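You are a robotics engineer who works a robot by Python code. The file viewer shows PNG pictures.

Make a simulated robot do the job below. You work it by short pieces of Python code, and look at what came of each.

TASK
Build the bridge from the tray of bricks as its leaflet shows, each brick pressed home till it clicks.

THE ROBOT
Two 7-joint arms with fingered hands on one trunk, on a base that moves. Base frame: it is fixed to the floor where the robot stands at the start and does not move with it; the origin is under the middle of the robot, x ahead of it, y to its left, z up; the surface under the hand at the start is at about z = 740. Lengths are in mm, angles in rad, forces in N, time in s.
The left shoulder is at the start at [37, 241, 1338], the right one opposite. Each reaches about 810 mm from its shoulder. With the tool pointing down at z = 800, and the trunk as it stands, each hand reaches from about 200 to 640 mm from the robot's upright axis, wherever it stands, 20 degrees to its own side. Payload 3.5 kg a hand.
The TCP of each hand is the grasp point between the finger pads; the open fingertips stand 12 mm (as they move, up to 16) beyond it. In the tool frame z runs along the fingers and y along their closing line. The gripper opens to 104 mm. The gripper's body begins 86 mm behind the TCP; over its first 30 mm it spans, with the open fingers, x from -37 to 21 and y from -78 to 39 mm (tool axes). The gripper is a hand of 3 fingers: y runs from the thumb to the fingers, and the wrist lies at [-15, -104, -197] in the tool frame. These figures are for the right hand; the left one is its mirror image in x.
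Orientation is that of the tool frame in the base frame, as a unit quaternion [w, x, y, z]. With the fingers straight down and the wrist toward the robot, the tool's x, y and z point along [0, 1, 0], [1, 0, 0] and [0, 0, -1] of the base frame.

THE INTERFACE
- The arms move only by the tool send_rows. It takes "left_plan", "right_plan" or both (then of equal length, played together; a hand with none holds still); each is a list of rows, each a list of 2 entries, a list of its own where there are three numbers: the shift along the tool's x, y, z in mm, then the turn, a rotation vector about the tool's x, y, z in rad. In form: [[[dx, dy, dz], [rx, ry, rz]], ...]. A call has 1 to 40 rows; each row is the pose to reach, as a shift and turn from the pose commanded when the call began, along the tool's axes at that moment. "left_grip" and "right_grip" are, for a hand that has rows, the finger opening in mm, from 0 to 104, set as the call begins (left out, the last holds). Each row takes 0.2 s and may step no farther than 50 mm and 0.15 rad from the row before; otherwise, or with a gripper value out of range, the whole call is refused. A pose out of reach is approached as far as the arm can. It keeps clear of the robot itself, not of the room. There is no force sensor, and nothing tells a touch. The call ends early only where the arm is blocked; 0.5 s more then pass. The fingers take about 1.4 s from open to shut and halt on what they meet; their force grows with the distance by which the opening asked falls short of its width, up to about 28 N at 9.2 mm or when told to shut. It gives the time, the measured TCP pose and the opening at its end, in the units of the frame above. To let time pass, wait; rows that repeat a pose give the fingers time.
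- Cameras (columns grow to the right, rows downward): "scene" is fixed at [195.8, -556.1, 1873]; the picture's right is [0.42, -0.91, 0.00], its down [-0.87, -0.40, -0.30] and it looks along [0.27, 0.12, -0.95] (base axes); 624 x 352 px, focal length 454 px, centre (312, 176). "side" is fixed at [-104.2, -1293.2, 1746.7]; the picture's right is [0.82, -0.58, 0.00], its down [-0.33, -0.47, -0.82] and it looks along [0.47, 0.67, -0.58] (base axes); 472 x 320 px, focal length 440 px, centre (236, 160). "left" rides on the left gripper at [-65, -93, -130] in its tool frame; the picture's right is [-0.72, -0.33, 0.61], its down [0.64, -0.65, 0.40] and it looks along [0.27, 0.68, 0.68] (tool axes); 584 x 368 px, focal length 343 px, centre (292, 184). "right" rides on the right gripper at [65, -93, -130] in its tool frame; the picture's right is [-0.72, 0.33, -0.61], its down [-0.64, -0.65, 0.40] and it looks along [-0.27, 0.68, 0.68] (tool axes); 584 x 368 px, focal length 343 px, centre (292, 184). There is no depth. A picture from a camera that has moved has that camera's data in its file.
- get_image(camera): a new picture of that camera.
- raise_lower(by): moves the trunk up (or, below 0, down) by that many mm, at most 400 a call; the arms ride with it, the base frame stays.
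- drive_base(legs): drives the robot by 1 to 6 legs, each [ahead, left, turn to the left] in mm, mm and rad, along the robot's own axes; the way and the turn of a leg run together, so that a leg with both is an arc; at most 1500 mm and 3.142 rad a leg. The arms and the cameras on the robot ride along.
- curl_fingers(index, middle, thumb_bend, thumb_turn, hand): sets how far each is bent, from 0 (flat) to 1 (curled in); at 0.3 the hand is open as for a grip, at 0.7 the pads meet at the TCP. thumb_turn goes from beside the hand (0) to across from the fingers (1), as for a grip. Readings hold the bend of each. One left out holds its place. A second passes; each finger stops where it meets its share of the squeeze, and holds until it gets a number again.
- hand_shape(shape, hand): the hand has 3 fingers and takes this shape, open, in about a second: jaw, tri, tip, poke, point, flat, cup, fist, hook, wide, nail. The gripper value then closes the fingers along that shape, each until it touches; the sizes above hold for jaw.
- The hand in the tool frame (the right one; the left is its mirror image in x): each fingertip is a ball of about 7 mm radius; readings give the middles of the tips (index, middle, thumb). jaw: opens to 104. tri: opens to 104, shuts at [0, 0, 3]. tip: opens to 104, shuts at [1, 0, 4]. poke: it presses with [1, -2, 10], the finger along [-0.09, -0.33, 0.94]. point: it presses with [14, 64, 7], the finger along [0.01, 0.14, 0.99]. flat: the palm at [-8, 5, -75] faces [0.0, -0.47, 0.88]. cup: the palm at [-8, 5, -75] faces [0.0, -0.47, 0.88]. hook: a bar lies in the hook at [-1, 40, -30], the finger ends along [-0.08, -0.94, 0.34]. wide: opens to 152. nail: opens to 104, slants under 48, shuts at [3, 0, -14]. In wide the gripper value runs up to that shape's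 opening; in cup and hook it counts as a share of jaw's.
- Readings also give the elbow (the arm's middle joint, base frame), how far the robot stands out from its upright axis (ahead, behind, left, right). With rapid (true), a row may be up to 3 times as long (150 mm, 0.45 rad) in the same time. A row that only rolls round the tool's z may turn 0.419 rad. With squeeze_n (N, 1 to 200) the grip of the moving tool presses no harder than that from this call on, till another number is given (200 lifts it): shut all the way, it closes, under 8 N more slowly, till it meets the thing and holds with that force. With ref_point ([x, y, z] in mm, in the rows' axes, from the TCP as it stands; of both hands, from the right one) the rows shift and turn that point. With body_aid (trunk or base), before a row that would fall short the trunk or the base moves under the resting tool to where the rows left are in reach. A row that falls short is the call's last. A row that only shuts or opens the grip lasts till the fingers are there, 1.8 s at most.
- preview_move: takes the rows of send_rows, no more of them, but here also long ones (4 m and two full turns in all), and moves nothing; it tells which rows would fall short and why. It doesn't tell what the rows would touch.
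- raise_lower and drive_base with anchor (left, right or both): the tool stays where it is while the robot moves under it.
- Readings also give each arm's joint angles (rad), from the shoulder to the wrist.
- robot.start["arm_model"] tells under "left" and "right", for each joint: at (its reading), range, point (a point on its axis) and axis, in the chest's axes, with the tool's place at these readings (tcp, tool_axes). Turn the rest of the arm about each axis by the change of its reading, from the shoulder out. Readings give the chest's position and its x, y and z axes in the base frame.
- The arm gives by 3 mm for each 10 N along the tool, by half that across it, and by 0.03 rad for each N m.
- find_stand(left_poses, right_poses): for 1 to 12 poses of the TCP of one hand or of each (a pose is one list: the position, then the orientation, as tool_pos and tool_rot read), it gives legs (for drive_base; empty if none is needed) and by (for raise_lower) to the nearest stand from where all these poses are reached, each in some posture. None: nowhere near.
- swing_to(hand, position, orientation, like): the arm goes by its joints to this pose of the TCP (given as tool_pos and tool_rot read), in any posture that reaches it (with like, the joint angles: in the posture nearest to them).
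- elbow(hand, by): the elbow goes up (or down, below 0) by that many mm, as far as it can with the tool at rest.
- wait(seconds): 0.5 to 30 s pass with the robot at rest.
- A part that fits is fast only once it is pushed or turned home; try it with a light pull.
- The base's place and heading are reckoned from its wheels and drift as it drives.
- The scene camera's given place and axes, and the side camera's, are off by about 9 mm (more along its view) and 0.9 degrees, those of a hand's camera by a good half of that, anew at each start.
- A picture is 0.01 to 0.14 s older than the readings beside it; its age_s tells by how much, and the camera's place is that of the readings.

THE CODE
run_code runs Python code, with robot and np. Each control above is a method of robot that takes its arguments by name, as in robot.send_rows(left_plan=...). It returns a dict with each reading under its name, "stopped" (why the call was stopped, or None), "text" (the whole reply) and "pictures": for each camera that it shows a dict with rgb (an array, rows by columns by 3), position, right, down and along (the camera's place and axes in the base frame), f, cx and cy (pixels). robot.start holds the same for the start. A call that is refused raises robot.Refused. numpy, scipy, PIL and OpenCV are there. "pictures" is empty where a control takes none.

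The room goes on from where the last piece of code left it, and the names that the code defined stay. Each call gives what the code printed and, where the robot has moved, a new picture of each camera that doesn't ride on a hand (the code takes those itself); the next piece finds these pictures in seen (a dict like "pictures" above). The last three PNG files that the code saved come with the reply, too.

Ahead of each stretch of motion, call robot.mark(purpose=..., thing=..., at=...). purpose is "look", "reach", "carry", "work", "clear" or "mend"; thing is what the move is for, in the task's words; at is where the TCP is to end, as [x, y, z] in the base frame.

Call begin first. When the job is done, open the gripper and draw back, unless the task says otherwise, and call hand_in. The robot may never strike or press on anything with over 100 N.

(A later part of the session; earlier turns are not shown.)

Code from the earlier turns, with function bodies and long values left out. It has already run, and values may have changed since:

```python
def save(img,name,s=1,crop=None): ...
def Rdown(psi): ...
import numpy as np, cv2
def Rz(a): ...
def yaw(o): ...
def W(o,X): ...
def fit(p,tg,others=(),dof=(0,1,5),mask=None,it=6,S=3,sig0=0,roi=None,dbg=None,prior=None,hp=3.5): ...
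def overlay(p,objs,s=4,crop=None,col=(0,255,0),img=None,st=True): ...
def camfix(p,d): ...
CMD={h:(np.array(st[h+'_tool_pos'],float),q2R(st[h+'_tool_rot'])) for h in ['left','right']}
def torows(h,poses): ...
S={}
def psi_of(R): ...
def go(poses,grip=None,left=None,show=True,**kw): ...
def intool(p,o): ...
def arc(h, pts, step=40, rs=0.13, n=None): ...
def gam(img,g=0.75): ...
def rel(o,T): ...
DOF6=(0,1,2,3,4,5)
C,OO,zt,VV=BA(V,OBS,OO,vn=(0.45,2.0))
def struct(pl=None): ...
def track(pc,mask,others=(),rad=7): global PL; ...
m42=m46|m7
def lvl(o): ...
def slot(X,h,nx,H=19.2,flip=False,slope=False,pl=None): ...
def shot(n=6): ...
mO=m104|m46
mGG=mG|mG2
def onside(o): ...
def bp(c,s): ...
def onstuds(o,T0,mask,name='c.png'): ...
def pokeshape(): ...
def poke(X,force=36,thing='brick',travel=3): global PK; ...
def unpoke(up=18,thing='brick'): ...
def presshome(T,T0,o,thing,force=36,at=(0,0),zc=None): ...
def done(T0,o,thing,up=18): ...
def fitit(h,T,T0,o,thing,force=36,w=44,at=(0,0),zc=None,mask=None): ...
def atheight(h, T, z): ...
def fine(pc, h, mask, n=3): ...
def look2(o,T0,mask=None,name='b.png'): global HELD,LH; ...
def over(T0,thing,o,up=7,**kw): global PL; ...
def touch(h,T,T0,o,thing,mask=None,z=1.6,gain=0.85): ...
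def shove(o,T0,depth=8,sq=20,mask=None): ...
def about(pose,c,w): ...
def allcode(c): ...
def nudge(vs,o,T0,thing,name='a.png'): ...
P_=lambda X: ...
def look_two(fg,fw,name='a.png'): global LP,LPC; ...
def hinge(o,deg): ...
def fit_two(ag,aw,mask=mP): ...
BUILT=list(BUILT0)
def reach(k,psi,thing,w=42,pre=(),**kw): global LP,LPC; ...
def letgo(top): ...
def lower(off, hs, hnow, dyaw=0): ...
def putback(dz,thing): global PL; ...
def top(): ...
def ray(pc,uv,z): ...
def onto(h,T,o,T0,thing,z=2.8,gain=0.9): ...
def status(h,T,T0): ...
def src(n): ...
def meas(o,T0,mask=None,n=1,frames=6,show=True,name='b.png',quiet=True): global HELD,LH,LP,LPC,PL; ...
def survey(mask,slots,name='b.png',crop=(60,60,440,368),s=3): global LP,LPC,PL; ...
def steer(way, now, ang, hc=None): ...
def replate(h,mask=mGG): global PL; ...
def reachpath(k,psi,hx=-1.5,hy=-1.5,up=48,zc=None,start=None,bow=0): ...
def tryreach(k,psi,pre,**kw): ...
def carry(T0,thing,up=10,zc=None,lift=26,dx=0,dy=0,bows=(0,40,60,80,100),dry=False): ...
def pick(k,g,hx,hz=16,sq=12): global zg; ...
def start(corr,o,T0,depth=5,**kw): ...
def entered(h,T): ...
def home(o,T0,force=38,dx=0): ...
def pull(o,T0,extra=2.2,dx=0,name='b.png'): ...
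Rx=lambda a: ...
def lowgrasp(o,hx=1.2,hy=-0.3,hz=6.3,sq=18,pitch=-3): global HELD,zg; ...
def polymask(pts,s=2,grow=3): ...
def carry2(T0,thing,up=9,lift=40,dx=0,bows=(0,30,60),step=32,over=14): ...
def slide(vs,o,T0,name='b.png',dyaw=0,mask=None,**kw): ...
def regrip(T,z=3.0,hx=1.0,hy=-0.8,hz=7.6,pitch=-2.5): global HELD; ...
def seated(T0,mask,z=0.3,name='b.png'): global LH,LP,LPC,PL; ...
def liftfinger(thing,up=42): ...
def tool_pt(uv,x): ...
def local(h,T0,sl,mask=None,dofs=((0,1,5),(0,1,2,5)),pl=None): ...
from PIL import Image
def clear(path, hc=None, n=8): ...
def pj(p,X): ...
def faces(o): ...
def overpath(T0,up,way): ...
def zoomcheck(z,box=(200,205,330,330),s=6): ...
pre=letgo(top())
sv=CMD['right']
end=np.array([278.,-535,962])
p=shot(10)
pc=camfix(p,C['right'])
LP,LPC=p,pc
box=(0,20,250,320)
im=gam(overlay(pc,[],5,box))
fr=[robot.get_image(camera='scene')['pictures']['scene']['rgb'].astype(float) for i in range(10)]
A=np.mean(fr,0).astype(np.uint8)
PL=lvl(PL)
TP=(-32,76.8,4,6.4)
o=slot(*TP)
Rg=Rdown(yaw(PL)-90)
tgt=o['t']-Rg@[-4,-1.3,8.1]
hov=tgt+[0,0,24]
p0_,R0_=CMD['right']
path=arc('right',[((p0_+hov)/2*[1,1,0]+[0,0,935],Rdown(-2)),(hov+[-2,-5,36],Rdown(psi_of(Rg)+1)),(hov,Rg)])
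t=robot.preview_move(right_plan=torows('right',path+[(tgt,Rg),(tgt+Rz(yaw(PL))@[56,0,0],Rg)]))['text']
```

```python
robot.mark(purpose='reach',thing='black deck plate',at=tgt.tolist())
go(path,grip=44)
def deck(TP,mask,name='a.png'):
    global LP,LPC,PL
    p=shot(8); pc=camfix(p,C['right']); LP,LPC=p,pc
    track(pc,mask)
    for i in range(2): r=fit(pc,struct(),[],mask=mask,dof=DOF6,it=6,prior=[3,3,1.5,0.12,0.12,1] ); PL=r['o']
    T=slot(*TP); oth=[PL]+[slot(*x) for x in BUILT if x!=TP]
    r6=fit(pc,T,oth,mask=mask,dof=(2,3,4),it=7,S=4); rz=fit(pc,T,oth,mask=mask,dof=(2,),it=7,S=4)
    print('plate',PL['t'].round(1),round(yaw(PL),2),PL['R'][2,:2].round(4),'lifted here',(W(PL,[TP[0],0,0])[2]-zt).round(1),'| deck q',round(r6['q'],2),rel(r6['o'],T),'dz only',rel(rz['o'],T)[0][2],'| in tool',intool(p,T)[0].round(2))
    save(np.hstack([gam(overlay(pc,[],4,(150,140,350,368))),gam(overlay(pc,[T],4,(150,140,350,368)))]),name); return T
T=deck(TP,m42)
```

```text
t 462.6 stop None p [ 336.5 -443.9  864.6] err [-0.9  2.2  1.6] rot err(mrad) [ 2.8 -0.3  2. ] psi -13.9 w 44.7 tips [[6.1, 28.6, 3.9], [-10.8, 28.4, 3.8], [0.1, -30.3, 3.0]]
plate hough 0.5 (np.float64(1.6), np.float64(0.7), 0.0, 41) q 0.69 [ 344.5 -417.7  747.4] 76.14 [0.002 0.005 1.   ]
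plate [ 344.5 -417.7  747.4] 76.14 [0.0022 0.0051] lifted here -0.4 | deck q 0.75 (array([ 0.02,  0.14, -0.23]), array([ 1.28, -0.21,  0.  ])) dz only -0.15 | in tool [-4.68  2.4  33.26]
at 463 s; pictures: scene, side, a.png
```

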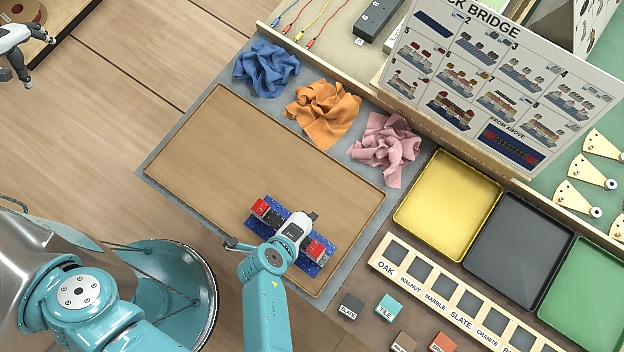

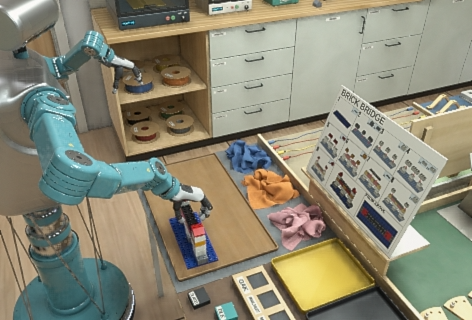

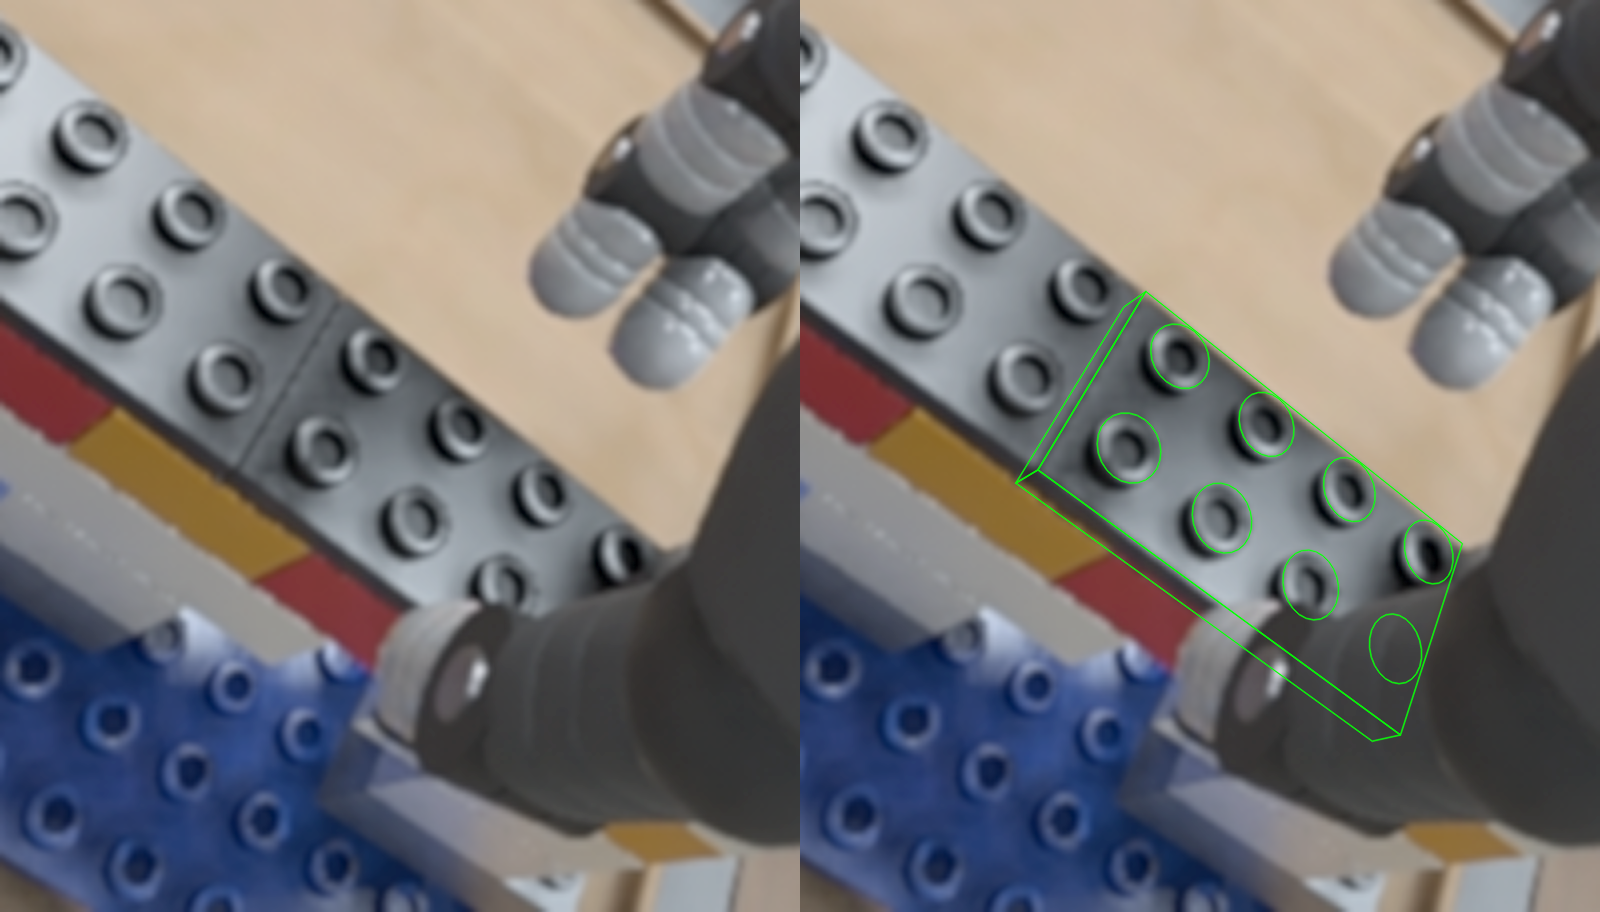

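```python
d=intool(LP,T)[0]-np.array([-4,-1.5,8.0]); p0_,R0_=CMD['right']; v=R0_@d
go([(p0_+v*[1,1,0.4],R0_),(p0_+v*[1,1,0.85],R0_),(p0_+v,R0_)])
T=deck(TP,m42)
```

```text
t 463.7 stop None p [ 339.7 -446.4  839.4] err [-1.3  1.3  1.7] rot err(mrad) [1.6 1.2 3.6] psi -13.81 w 44.7 tips [[6.1, 28.6, 3.9], [-10.8, 28.4, 3.8], [0.1, -30.3, 3.0]]
plate hough 0.48 (np.float64(2.0), np.float64(-0.3), -0.5, 42) q 0.67 [ 346.1 -418.   748.5] 76.03 [0.001 0.003 1.   ]
plate [ 346.1 -418.1  748.6] 76.02 [0.0003 0.0025] lifted here 0.9 | deck q 0.7 (array([-0.02,  0.08, -0.14]), array([ 0.75,  0.19, -0.  ])) dz only -0.09 | in tool [-3.56 -1.72  7.86]
at 464 s; pictures: scene, side, a.png
```

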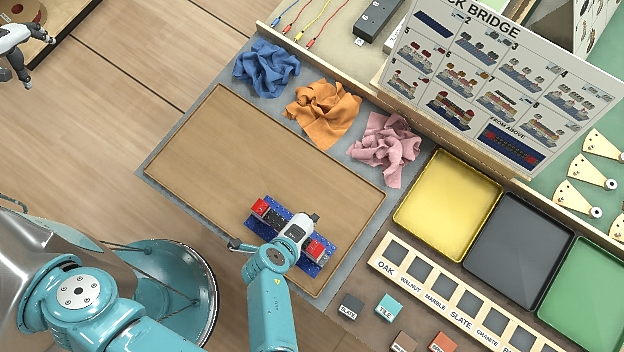

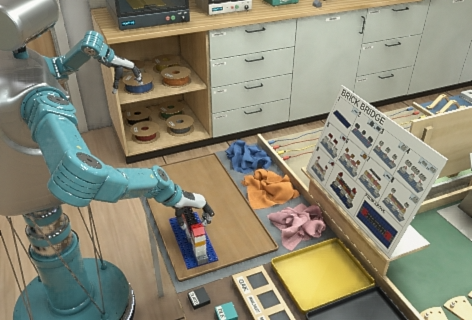

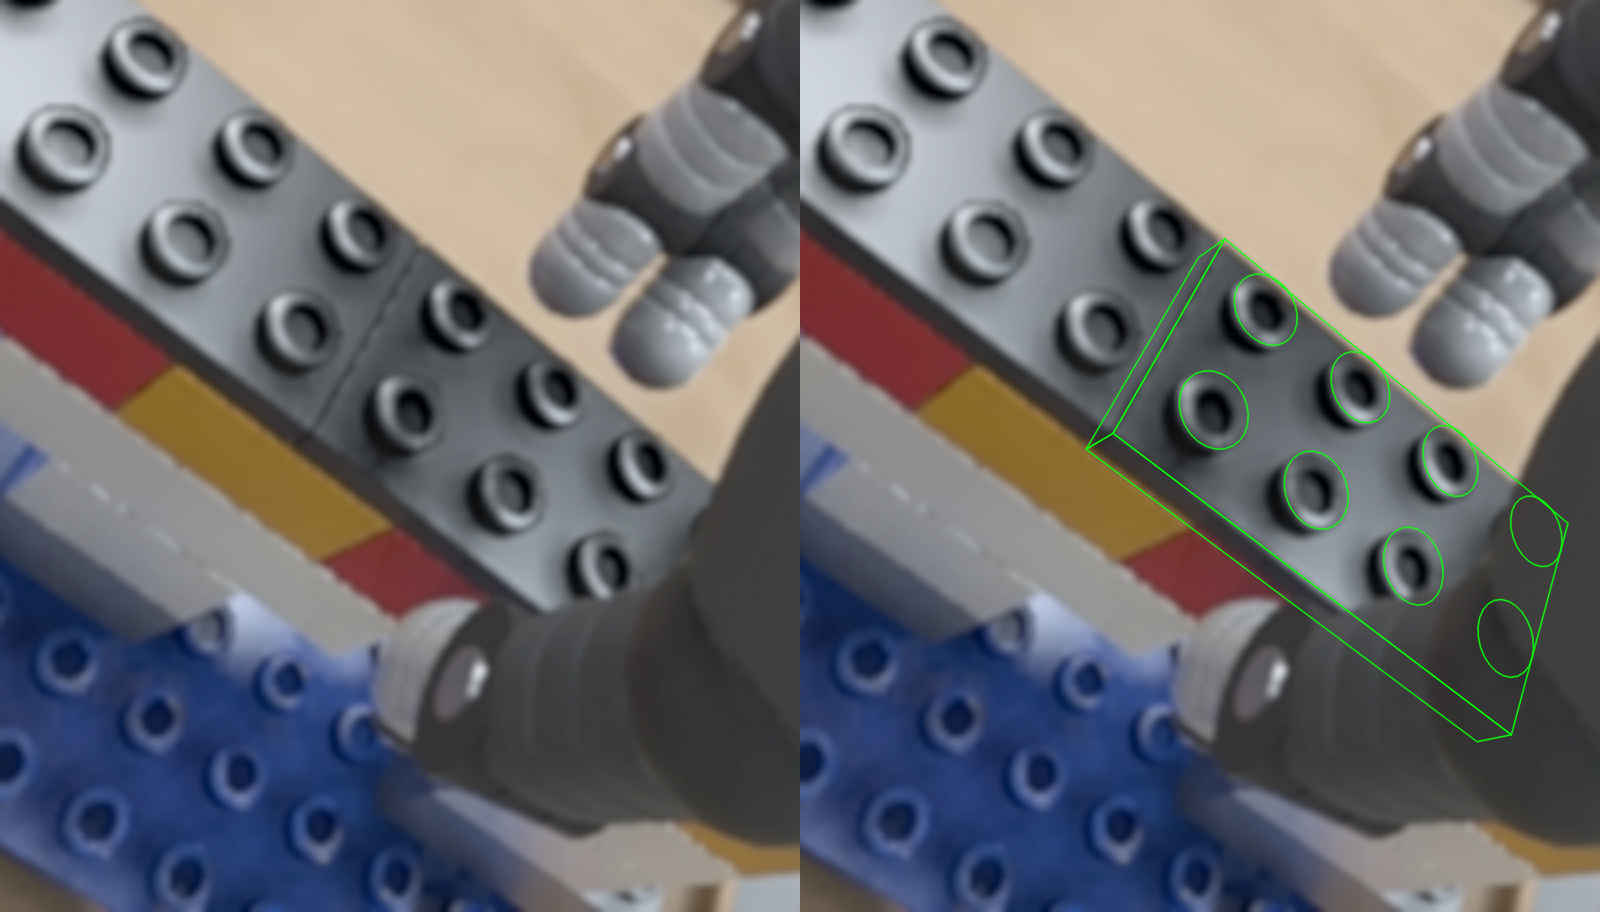

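```python
robot.mark(purpose='work',thing='black deck plate',at=(S['p']+[0,0,4]).tolist())
go([CMD['right']],grip=0,squeeze_n=9)
p0_,R0_=CMD['right']; base=(p0_.copy(),R0_)
go([(p0_+[0,0,z],R0_) for z in (1.5,3.2,4.5,5.0)])
T=deck(TP,mGG)
```

```text
t 465.2 stop None p [ 339.7 -446.4  839.5] err [-1.3  1.3  1.8] rot err(mrad) [1.6 1.2 3.6] psi -13.81 w 26.6 tips [[5.5, 20.1, 4.2], [-11.2, 20.1, 3.5], [-0.5, -21.6, 3.0]]
 t 466.6 stop None p [ 341.1 -445.8  845.1] err [0.1 1.9 2.4] rot err(mrad) [ 0.9 -4.4  3.6] psi -13.81 w 22.3 tips [[5.9, 15.7, 3.9], [-11.3, 17.6, 2.5], [0.6, -19.3, 2.7]]
plate hough 0.44 (np.float64(-1.0), np.float64(-1.0), 0.5, 43) q 0.66 [ 344.7 -418.8  748.4] 76.42 [0.    0.006 1.   ]
plate [ 344.7 -418.8  748.4] 76.42 [0.     0.0064] lifted here 0.7 | deck q 0.65 (array([ 0.03,  0.15, -0.25]), array([ 1.33, -0.26,  0.  ])) dz only -0.12 | in tool [-3.92 -2.12 14.95]
at 467 s; pictures: scene, side, a.png
```

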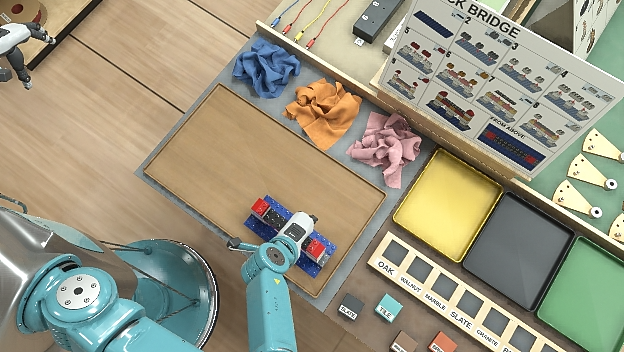

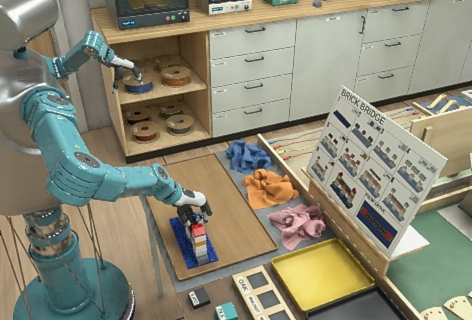

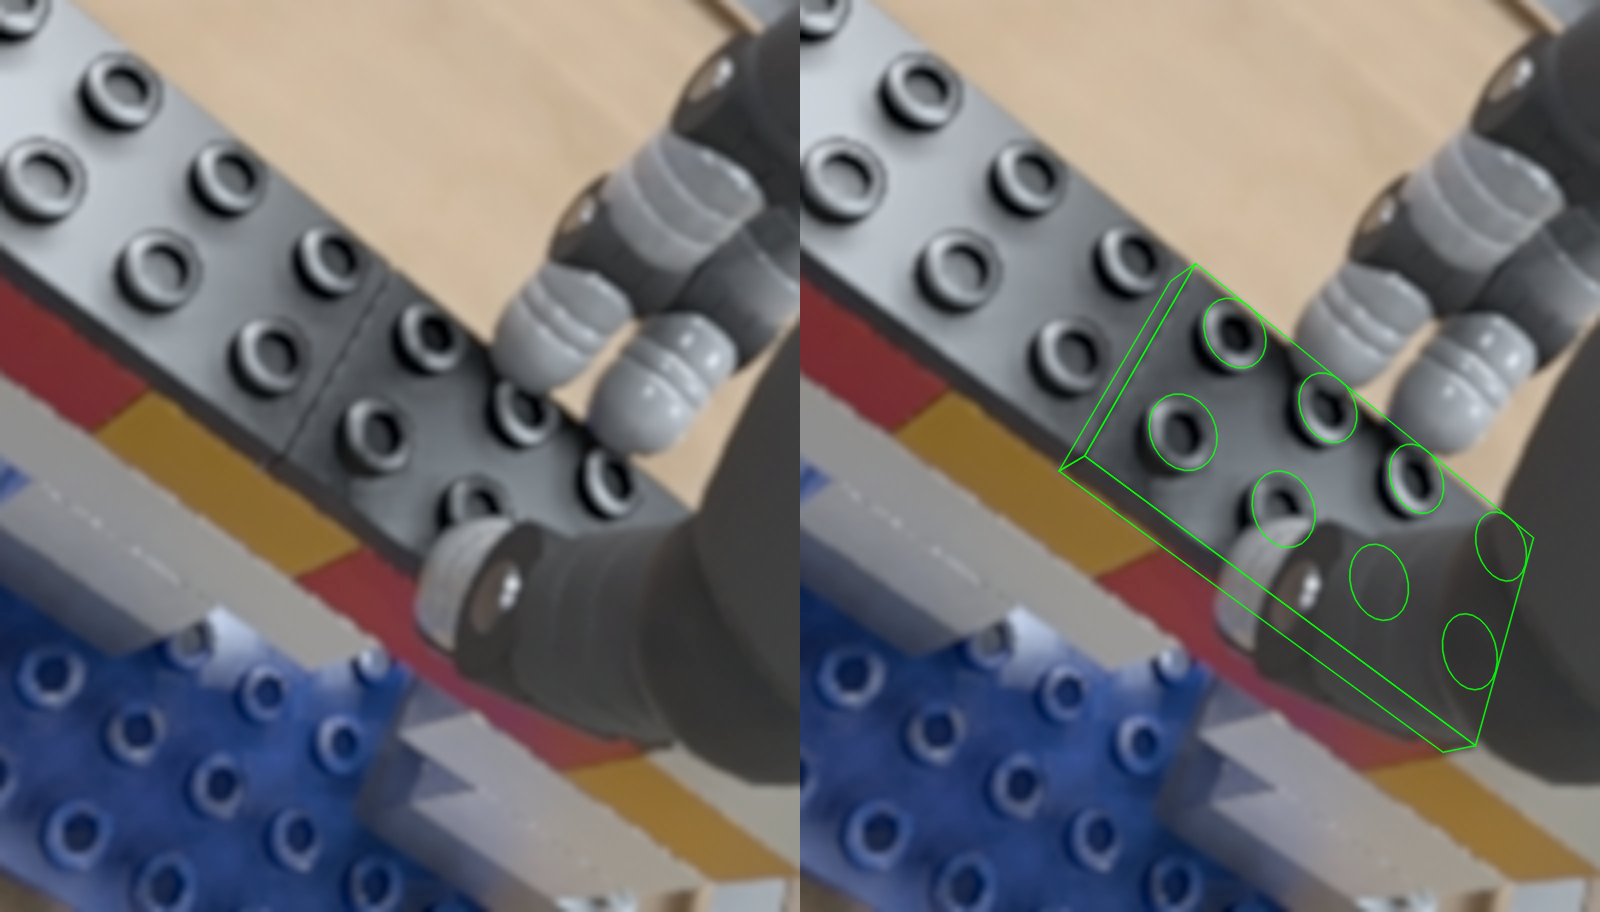

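```python
TP=(32,76.8,4,6.4); T=slot(*TP)
d=intool(LP,T)[0]-np.array([2,-1.6,7.6]); p0_,R0_=CMD['right']; v=R0_@d; print(v)
robot.mark(purpose='reach',thing='black deck plate',at=(S['p']+v).tolist())
go([(p0_+[0,0,0.5],R0_),(p0_+v*[0.06,0.06,0]+[0,0,0.5],R0_),(p0_+v*[0.45,0.45,0.25],R0_),(p0_+v*[0.88,0.88,0.8],R0_),(p0_+v,R0_)],grip=44)
T=deck(TP,m42)
```

```text
[13.43561168 56.5082464  -7.34972496]
 t 469.0 stop None p [ 352.6 -389.4  836.4] err [-1.8  1.8  1. ] rot err(mrad) [0.  0.  3.6] psi -13.81 w 44.8 tips [[6.2, 29.2, 4.3], [-11.4, 28.0, 3.2], [-0.2, -29.8, 3.3]]
plate hough 0.46 (np.float64(0.7), np.float64(-0.3), -0.5, 31) q 0.62 [ 345.4 -419.3  747.2] 76.21 [0.    0.005 1.   ]
plate [ 345.4 -419.3  747.1] 76.23 [0.0005 0.0047] lifted here -0.5 | deck q 0.75 (array([-0.01,  0.11, -0.09]), array([0.96, 0.05, 0.  ])) dz only 0.06 | in tool [ 2.34 -0.68  5.49]
at 469 s; pictures: scene, side, a.png
```

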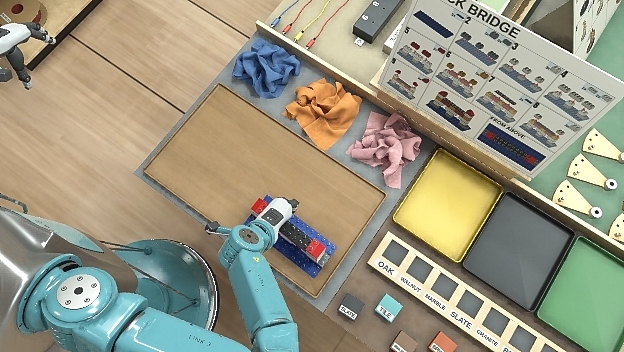

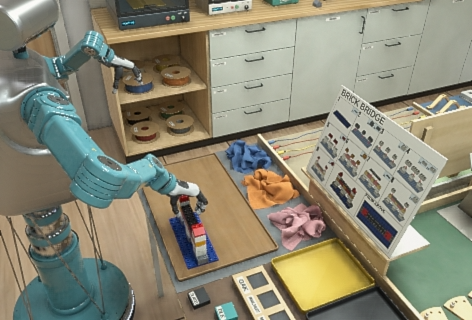

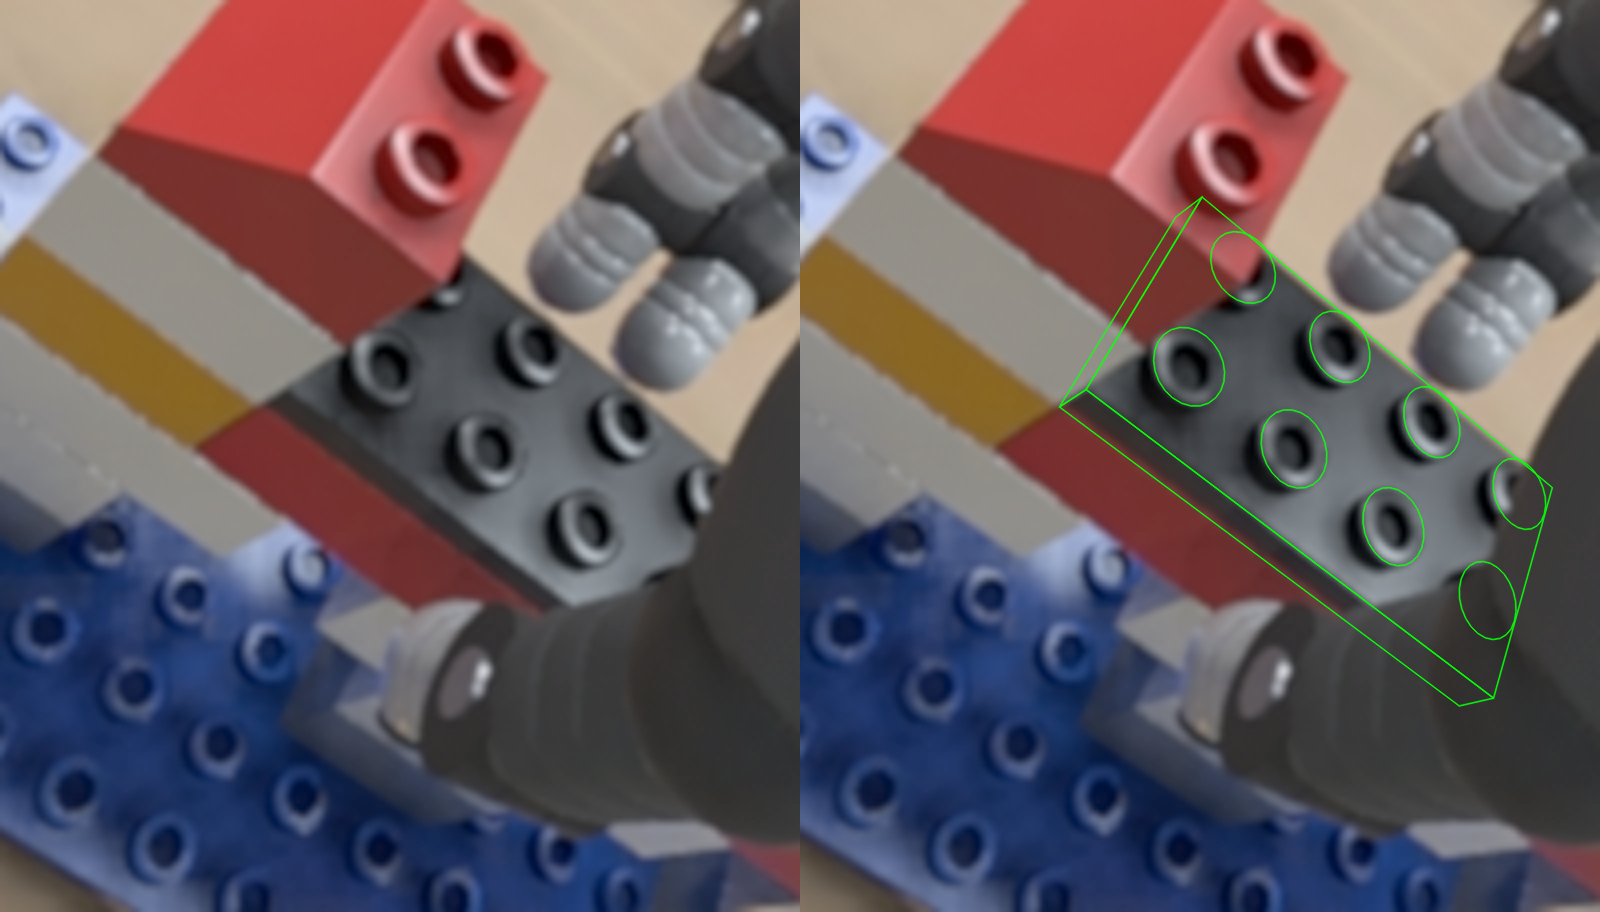

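```python
p0_,R0_=CMD['right']
robot.mark(purpose='work',thing='black deck plate',at=(S['p']+[0,0,5]).tolist())
go([(p0_+R0_@[0,0.7,-1.4],R0_)])
go([CMD['right']],grip=0,squeeze_n=9)
T=deck(TP,mGG,'b.png')
p0_,R0_=CMD['right']
go([(p0_+[0,0,z],R0_) for z in (1.3,2.8,3.8)])
T=deck(TP,mGG)
```

```text
t 469.4 stop None p [ 353.2 -390.9  836. ] err [-1.9  0.5 -0.8] rot err(mrad) [1.6 1.2 6.4] psi -13.65 w 44.8 tips [[6.2, 29.2, 4.3], [-11.4, 28.0, 3.2], [-0.2, -29.8, 3.3]]
 t 470.7 stop None p [ 353.6 -391.1  836. ] err [-1.5  0.3 -0.8] rot err(mrad) [1.6 1.2 6.4] psi -13.65 w 30.3 tips [[6.2, 20.6, 3.6], [-10.9, 21.0, 2.1], [0.1, -21.7, 3.3]]
plate hough 0.46 (np.float64(-1.0), np.float64(2.0), 0.0, 33) q 0.62 [ 344.3 -417.2  747.8] 76.19 [0.001 0.003 1.   ]
plate [ 344.3 -417.2  747.8] 76.19 [0.0011 0.0034] lifted here 0.2 | deck q 0.71 (array([-0.04,  0.13,  0.07]), array([ 1.15,  0.34, -0.  ])) dz only 0.11 | in tool [ 2.39 -1.21  6.53]
 t 471.7 stop None p [ 353.6 -390.8  841. ] err [-1.5  0.6  0.4] rot err(mrad) [ 1.2 -1.6  6.4] psi -13.65 w 27.8 tips [[6.2, 20.6, 3.6], [-11.7, 20.9, 4.7], [0.1, -21.7, 3.3]]
plate hough 0.35 (np.float64(2.6), np.float64(0.0), -0.5, 32) q 0.61 [ 346.1 -416.   750. ] 76.3 [0.025 0.001 1.   ]
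plate [ 346.1 -416.   750.1] 76.29 [0.0251 0.0014] lifted here 3.2 | deck q 0.7 (array([-0.05,  0.13,  0.11]), array([ 1.16,  0.43, -0.03])) dz only 0.15 | in tool [ 2.56 -1.15  7.03]
at 472 s; pictures: scene, side, b.png, a.png
```

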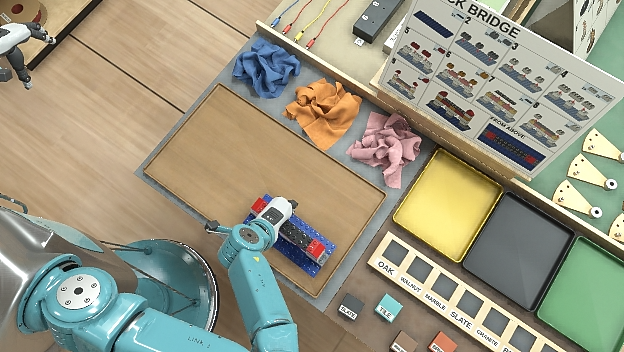

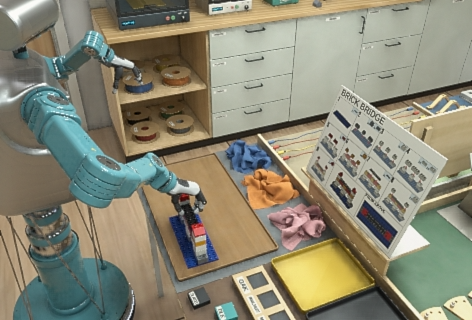

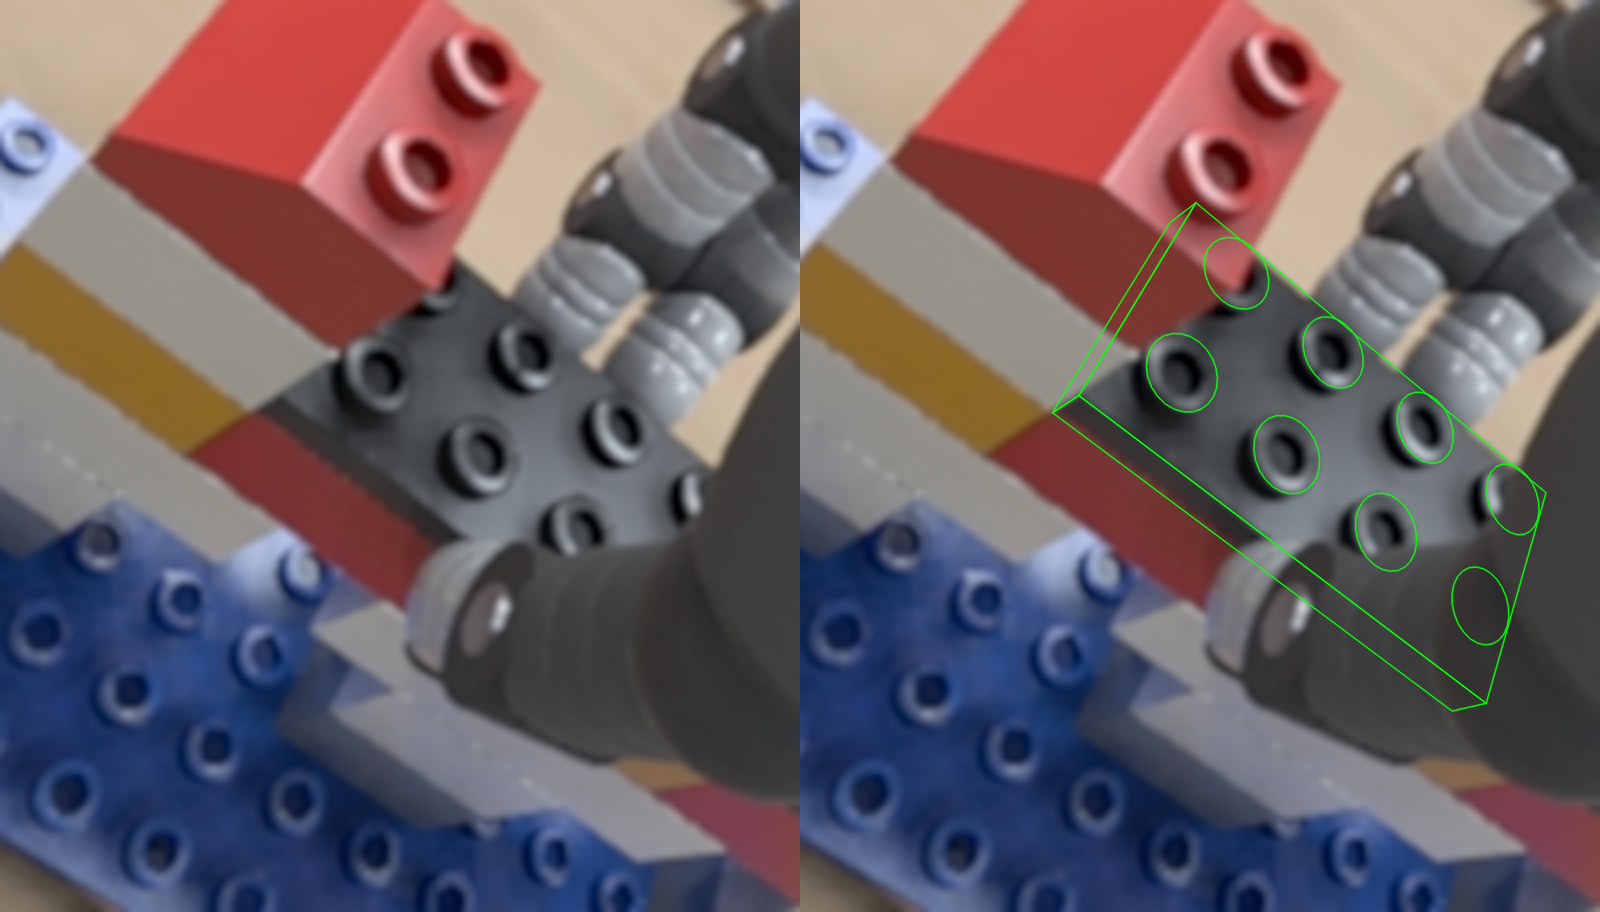

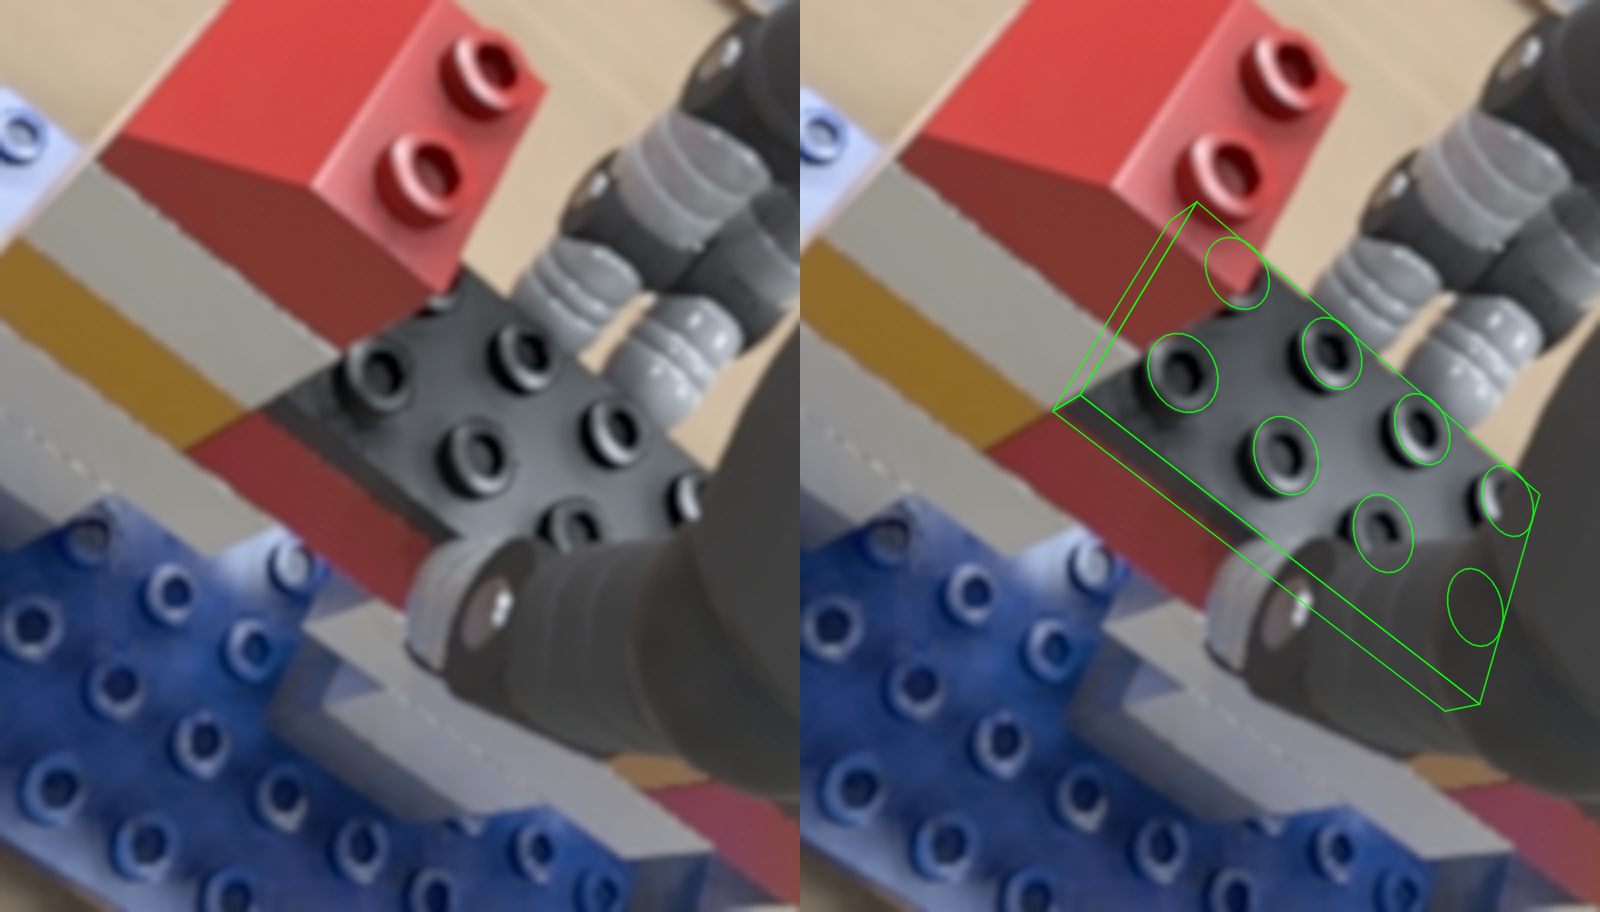

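```python
putback(3.6,'black deck plate')
TP=(-32,76.8,4,6.4); p0_,R0_=CMD['right']; v=Rz(yaw(PL))@[-58,0,-0.3]
robot.mark(purpose='reach',thing='black deck plate',at=(S['p']+v).tolist())
go([(p0_+[0,0,0.2],R0_),(p0_+v*0.05,R0_),(p0_+v*0.45,R0_),(p0_+v*0.88,R0_),(p0_+v,R0_)],grip=44)
T=deck(TP,m42)
```

```text
t 472.4 stop None p [ 354.6 -390.8  836.9] err [-0.5  0.6 -0.1] rot err(mrad) [ 1.2 -1.6  6.4] psi -13.65 w 27.8 tips [[6.2, 20.6, 3.6], [-11.7, 20.9, 4.7], [0.1, -21.7, 3.3]]
 t 474.7 stop None p [ 340.1 -446.7  837.6] err [-1.2  1.   0.9] rot err(mrad) [ 1.2 -1.6  6.4] psi -13.65 w 42.0 tips [[6.3, 29.1, 3.9], [-11.6, 28.9, 3.9], [0.3, -29.8, 3.0]]
plate hough 0.48 (np.float64(-0.7), np.float64(-2.3), 0.0, 40) q 0.67 [ 345.  -418.1  748.2] 76.3 [0.001 0.006 1.   ]
plate [ 345.  -418.1  748.2] 76.3 [0.0013 0.0058] lifted here 0.5 | deck q 0.71 (array([-0.02,  0.08, -0.13]), array([ 0.69,  0.17, -0.  ])) dz only -0.11 | in tool [-3.48 -1.11  7.5 ]
at 475 s; pictures: scene, side, a.png
```

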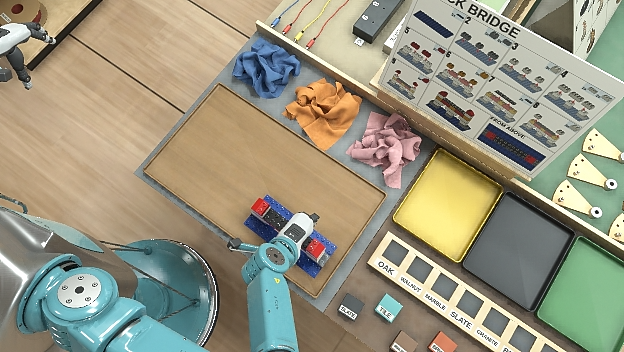

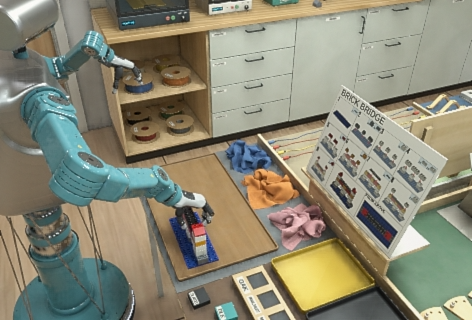

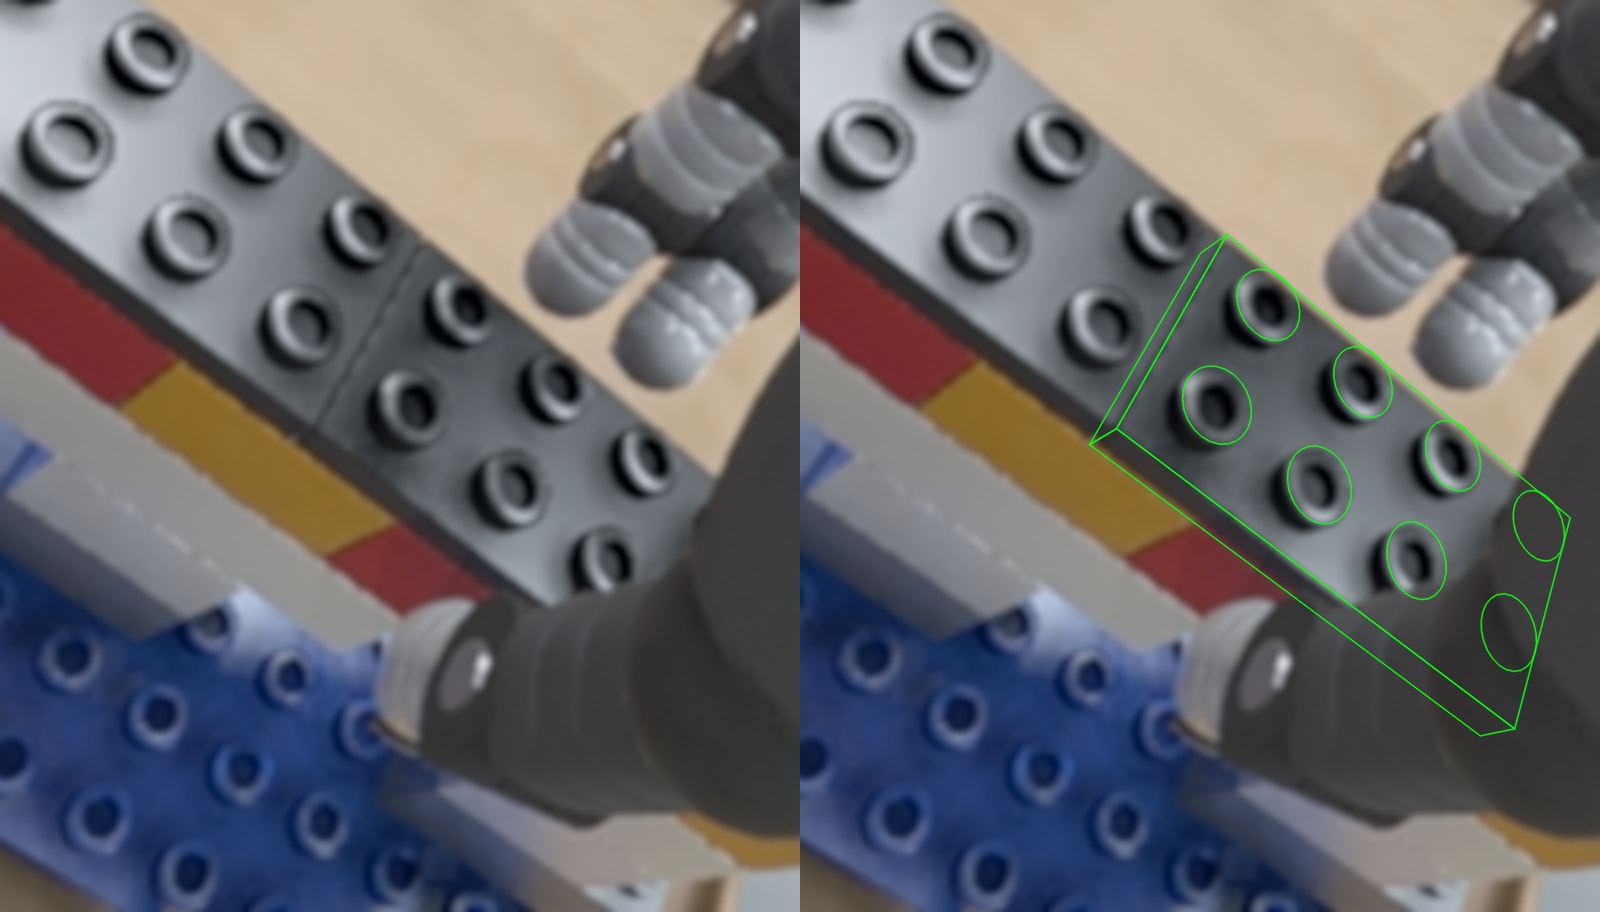

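```python
p0_,R0_=CMD['right']
robot.mark(purpose='work',thing='black deck plate',at=(S['p']+[0,0,2.5]).tolist())
go([(p0_+R0_@[0,0.3,1.4],R0_)])
go([CMD['right']],grip=0,squeeze_n=9)
T=deck(TP,mGG,'b.png')
p0_,R0_=CMD['right']
go([(p0_+[0,0,z],R0_) for z in (1.3,2.8,3.8)])
T=deck(TP,mGG)
```

```text
t 475.2 stop None p [ 340.9 -446.8  835.5] err [-0.7  1.   0.2] rot err(mrad) [1.6 1.2 6.4] psi -13.65 w 42.0 tips [[6.3, 29.1, 3.9], [-11.6, 28.9, 3.9], [0.3, -29.8, 3.0]]
 t 476.3 stop None p [ 340.9 -447.   835.4] err [-0.7  0.8  0.1] rot err(mrad) [ 1.2 -1.6  6.4] psi -13.65 w 28.0 tips [[6.3, 19.7, 4.0], [-10.5, 21.5, 4.3], [0.5, -21.4, 3.4]]
plate hough 0.49 (np.float64(-0.7), np.float64(-2.0), 0.0, 42) q 0.65 [ 344.7 -420.1  747. ] 76.22 [-0.     0.005  1.   ]
plate [ 344.6 -420.1  747. ] 76.21 [-0.0003  0.005 ] lifted here -0.7 | deck q 0.72 (array([-0.01,  0.07, -0.1 ]), array([ 0.64,  0.11, -0.  ])) dz only -0.09 | in tool [-3.38 -1.38  5.37]
 t 477.3 stop None p [ 342.  -446.4  837.8] err [ 0.4  1.4 -1.3] rot err(mrad) [1.6 1.2 6.4] psi -13.65 w 28.5 tips [[6.3, 19.7, 4.0], [-11.7, 21.6, 3.6], [0.5, -21.4, 3.4]]
plate hough 0.36 (np.float64(-0.3), np.float64(0.3), 1.0, 42) q 0.64 [ 344.2 -419.9  749.4] 76.8 [-0.019  0.006  1.   ]
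plate [ 344.1 -419.9  749.7] 76.77 [-0.0207  0.0054] lifted here 2.7 | deck q 0.71 (array([-0.  ,  0.07, -0.08]), array([0.61, 0.05, 0.01])) dz only -0.04 | in tool [-3.6  -1.29  5.2 ]
at 477 s; pictures: scene, side, b.png, a.png
```

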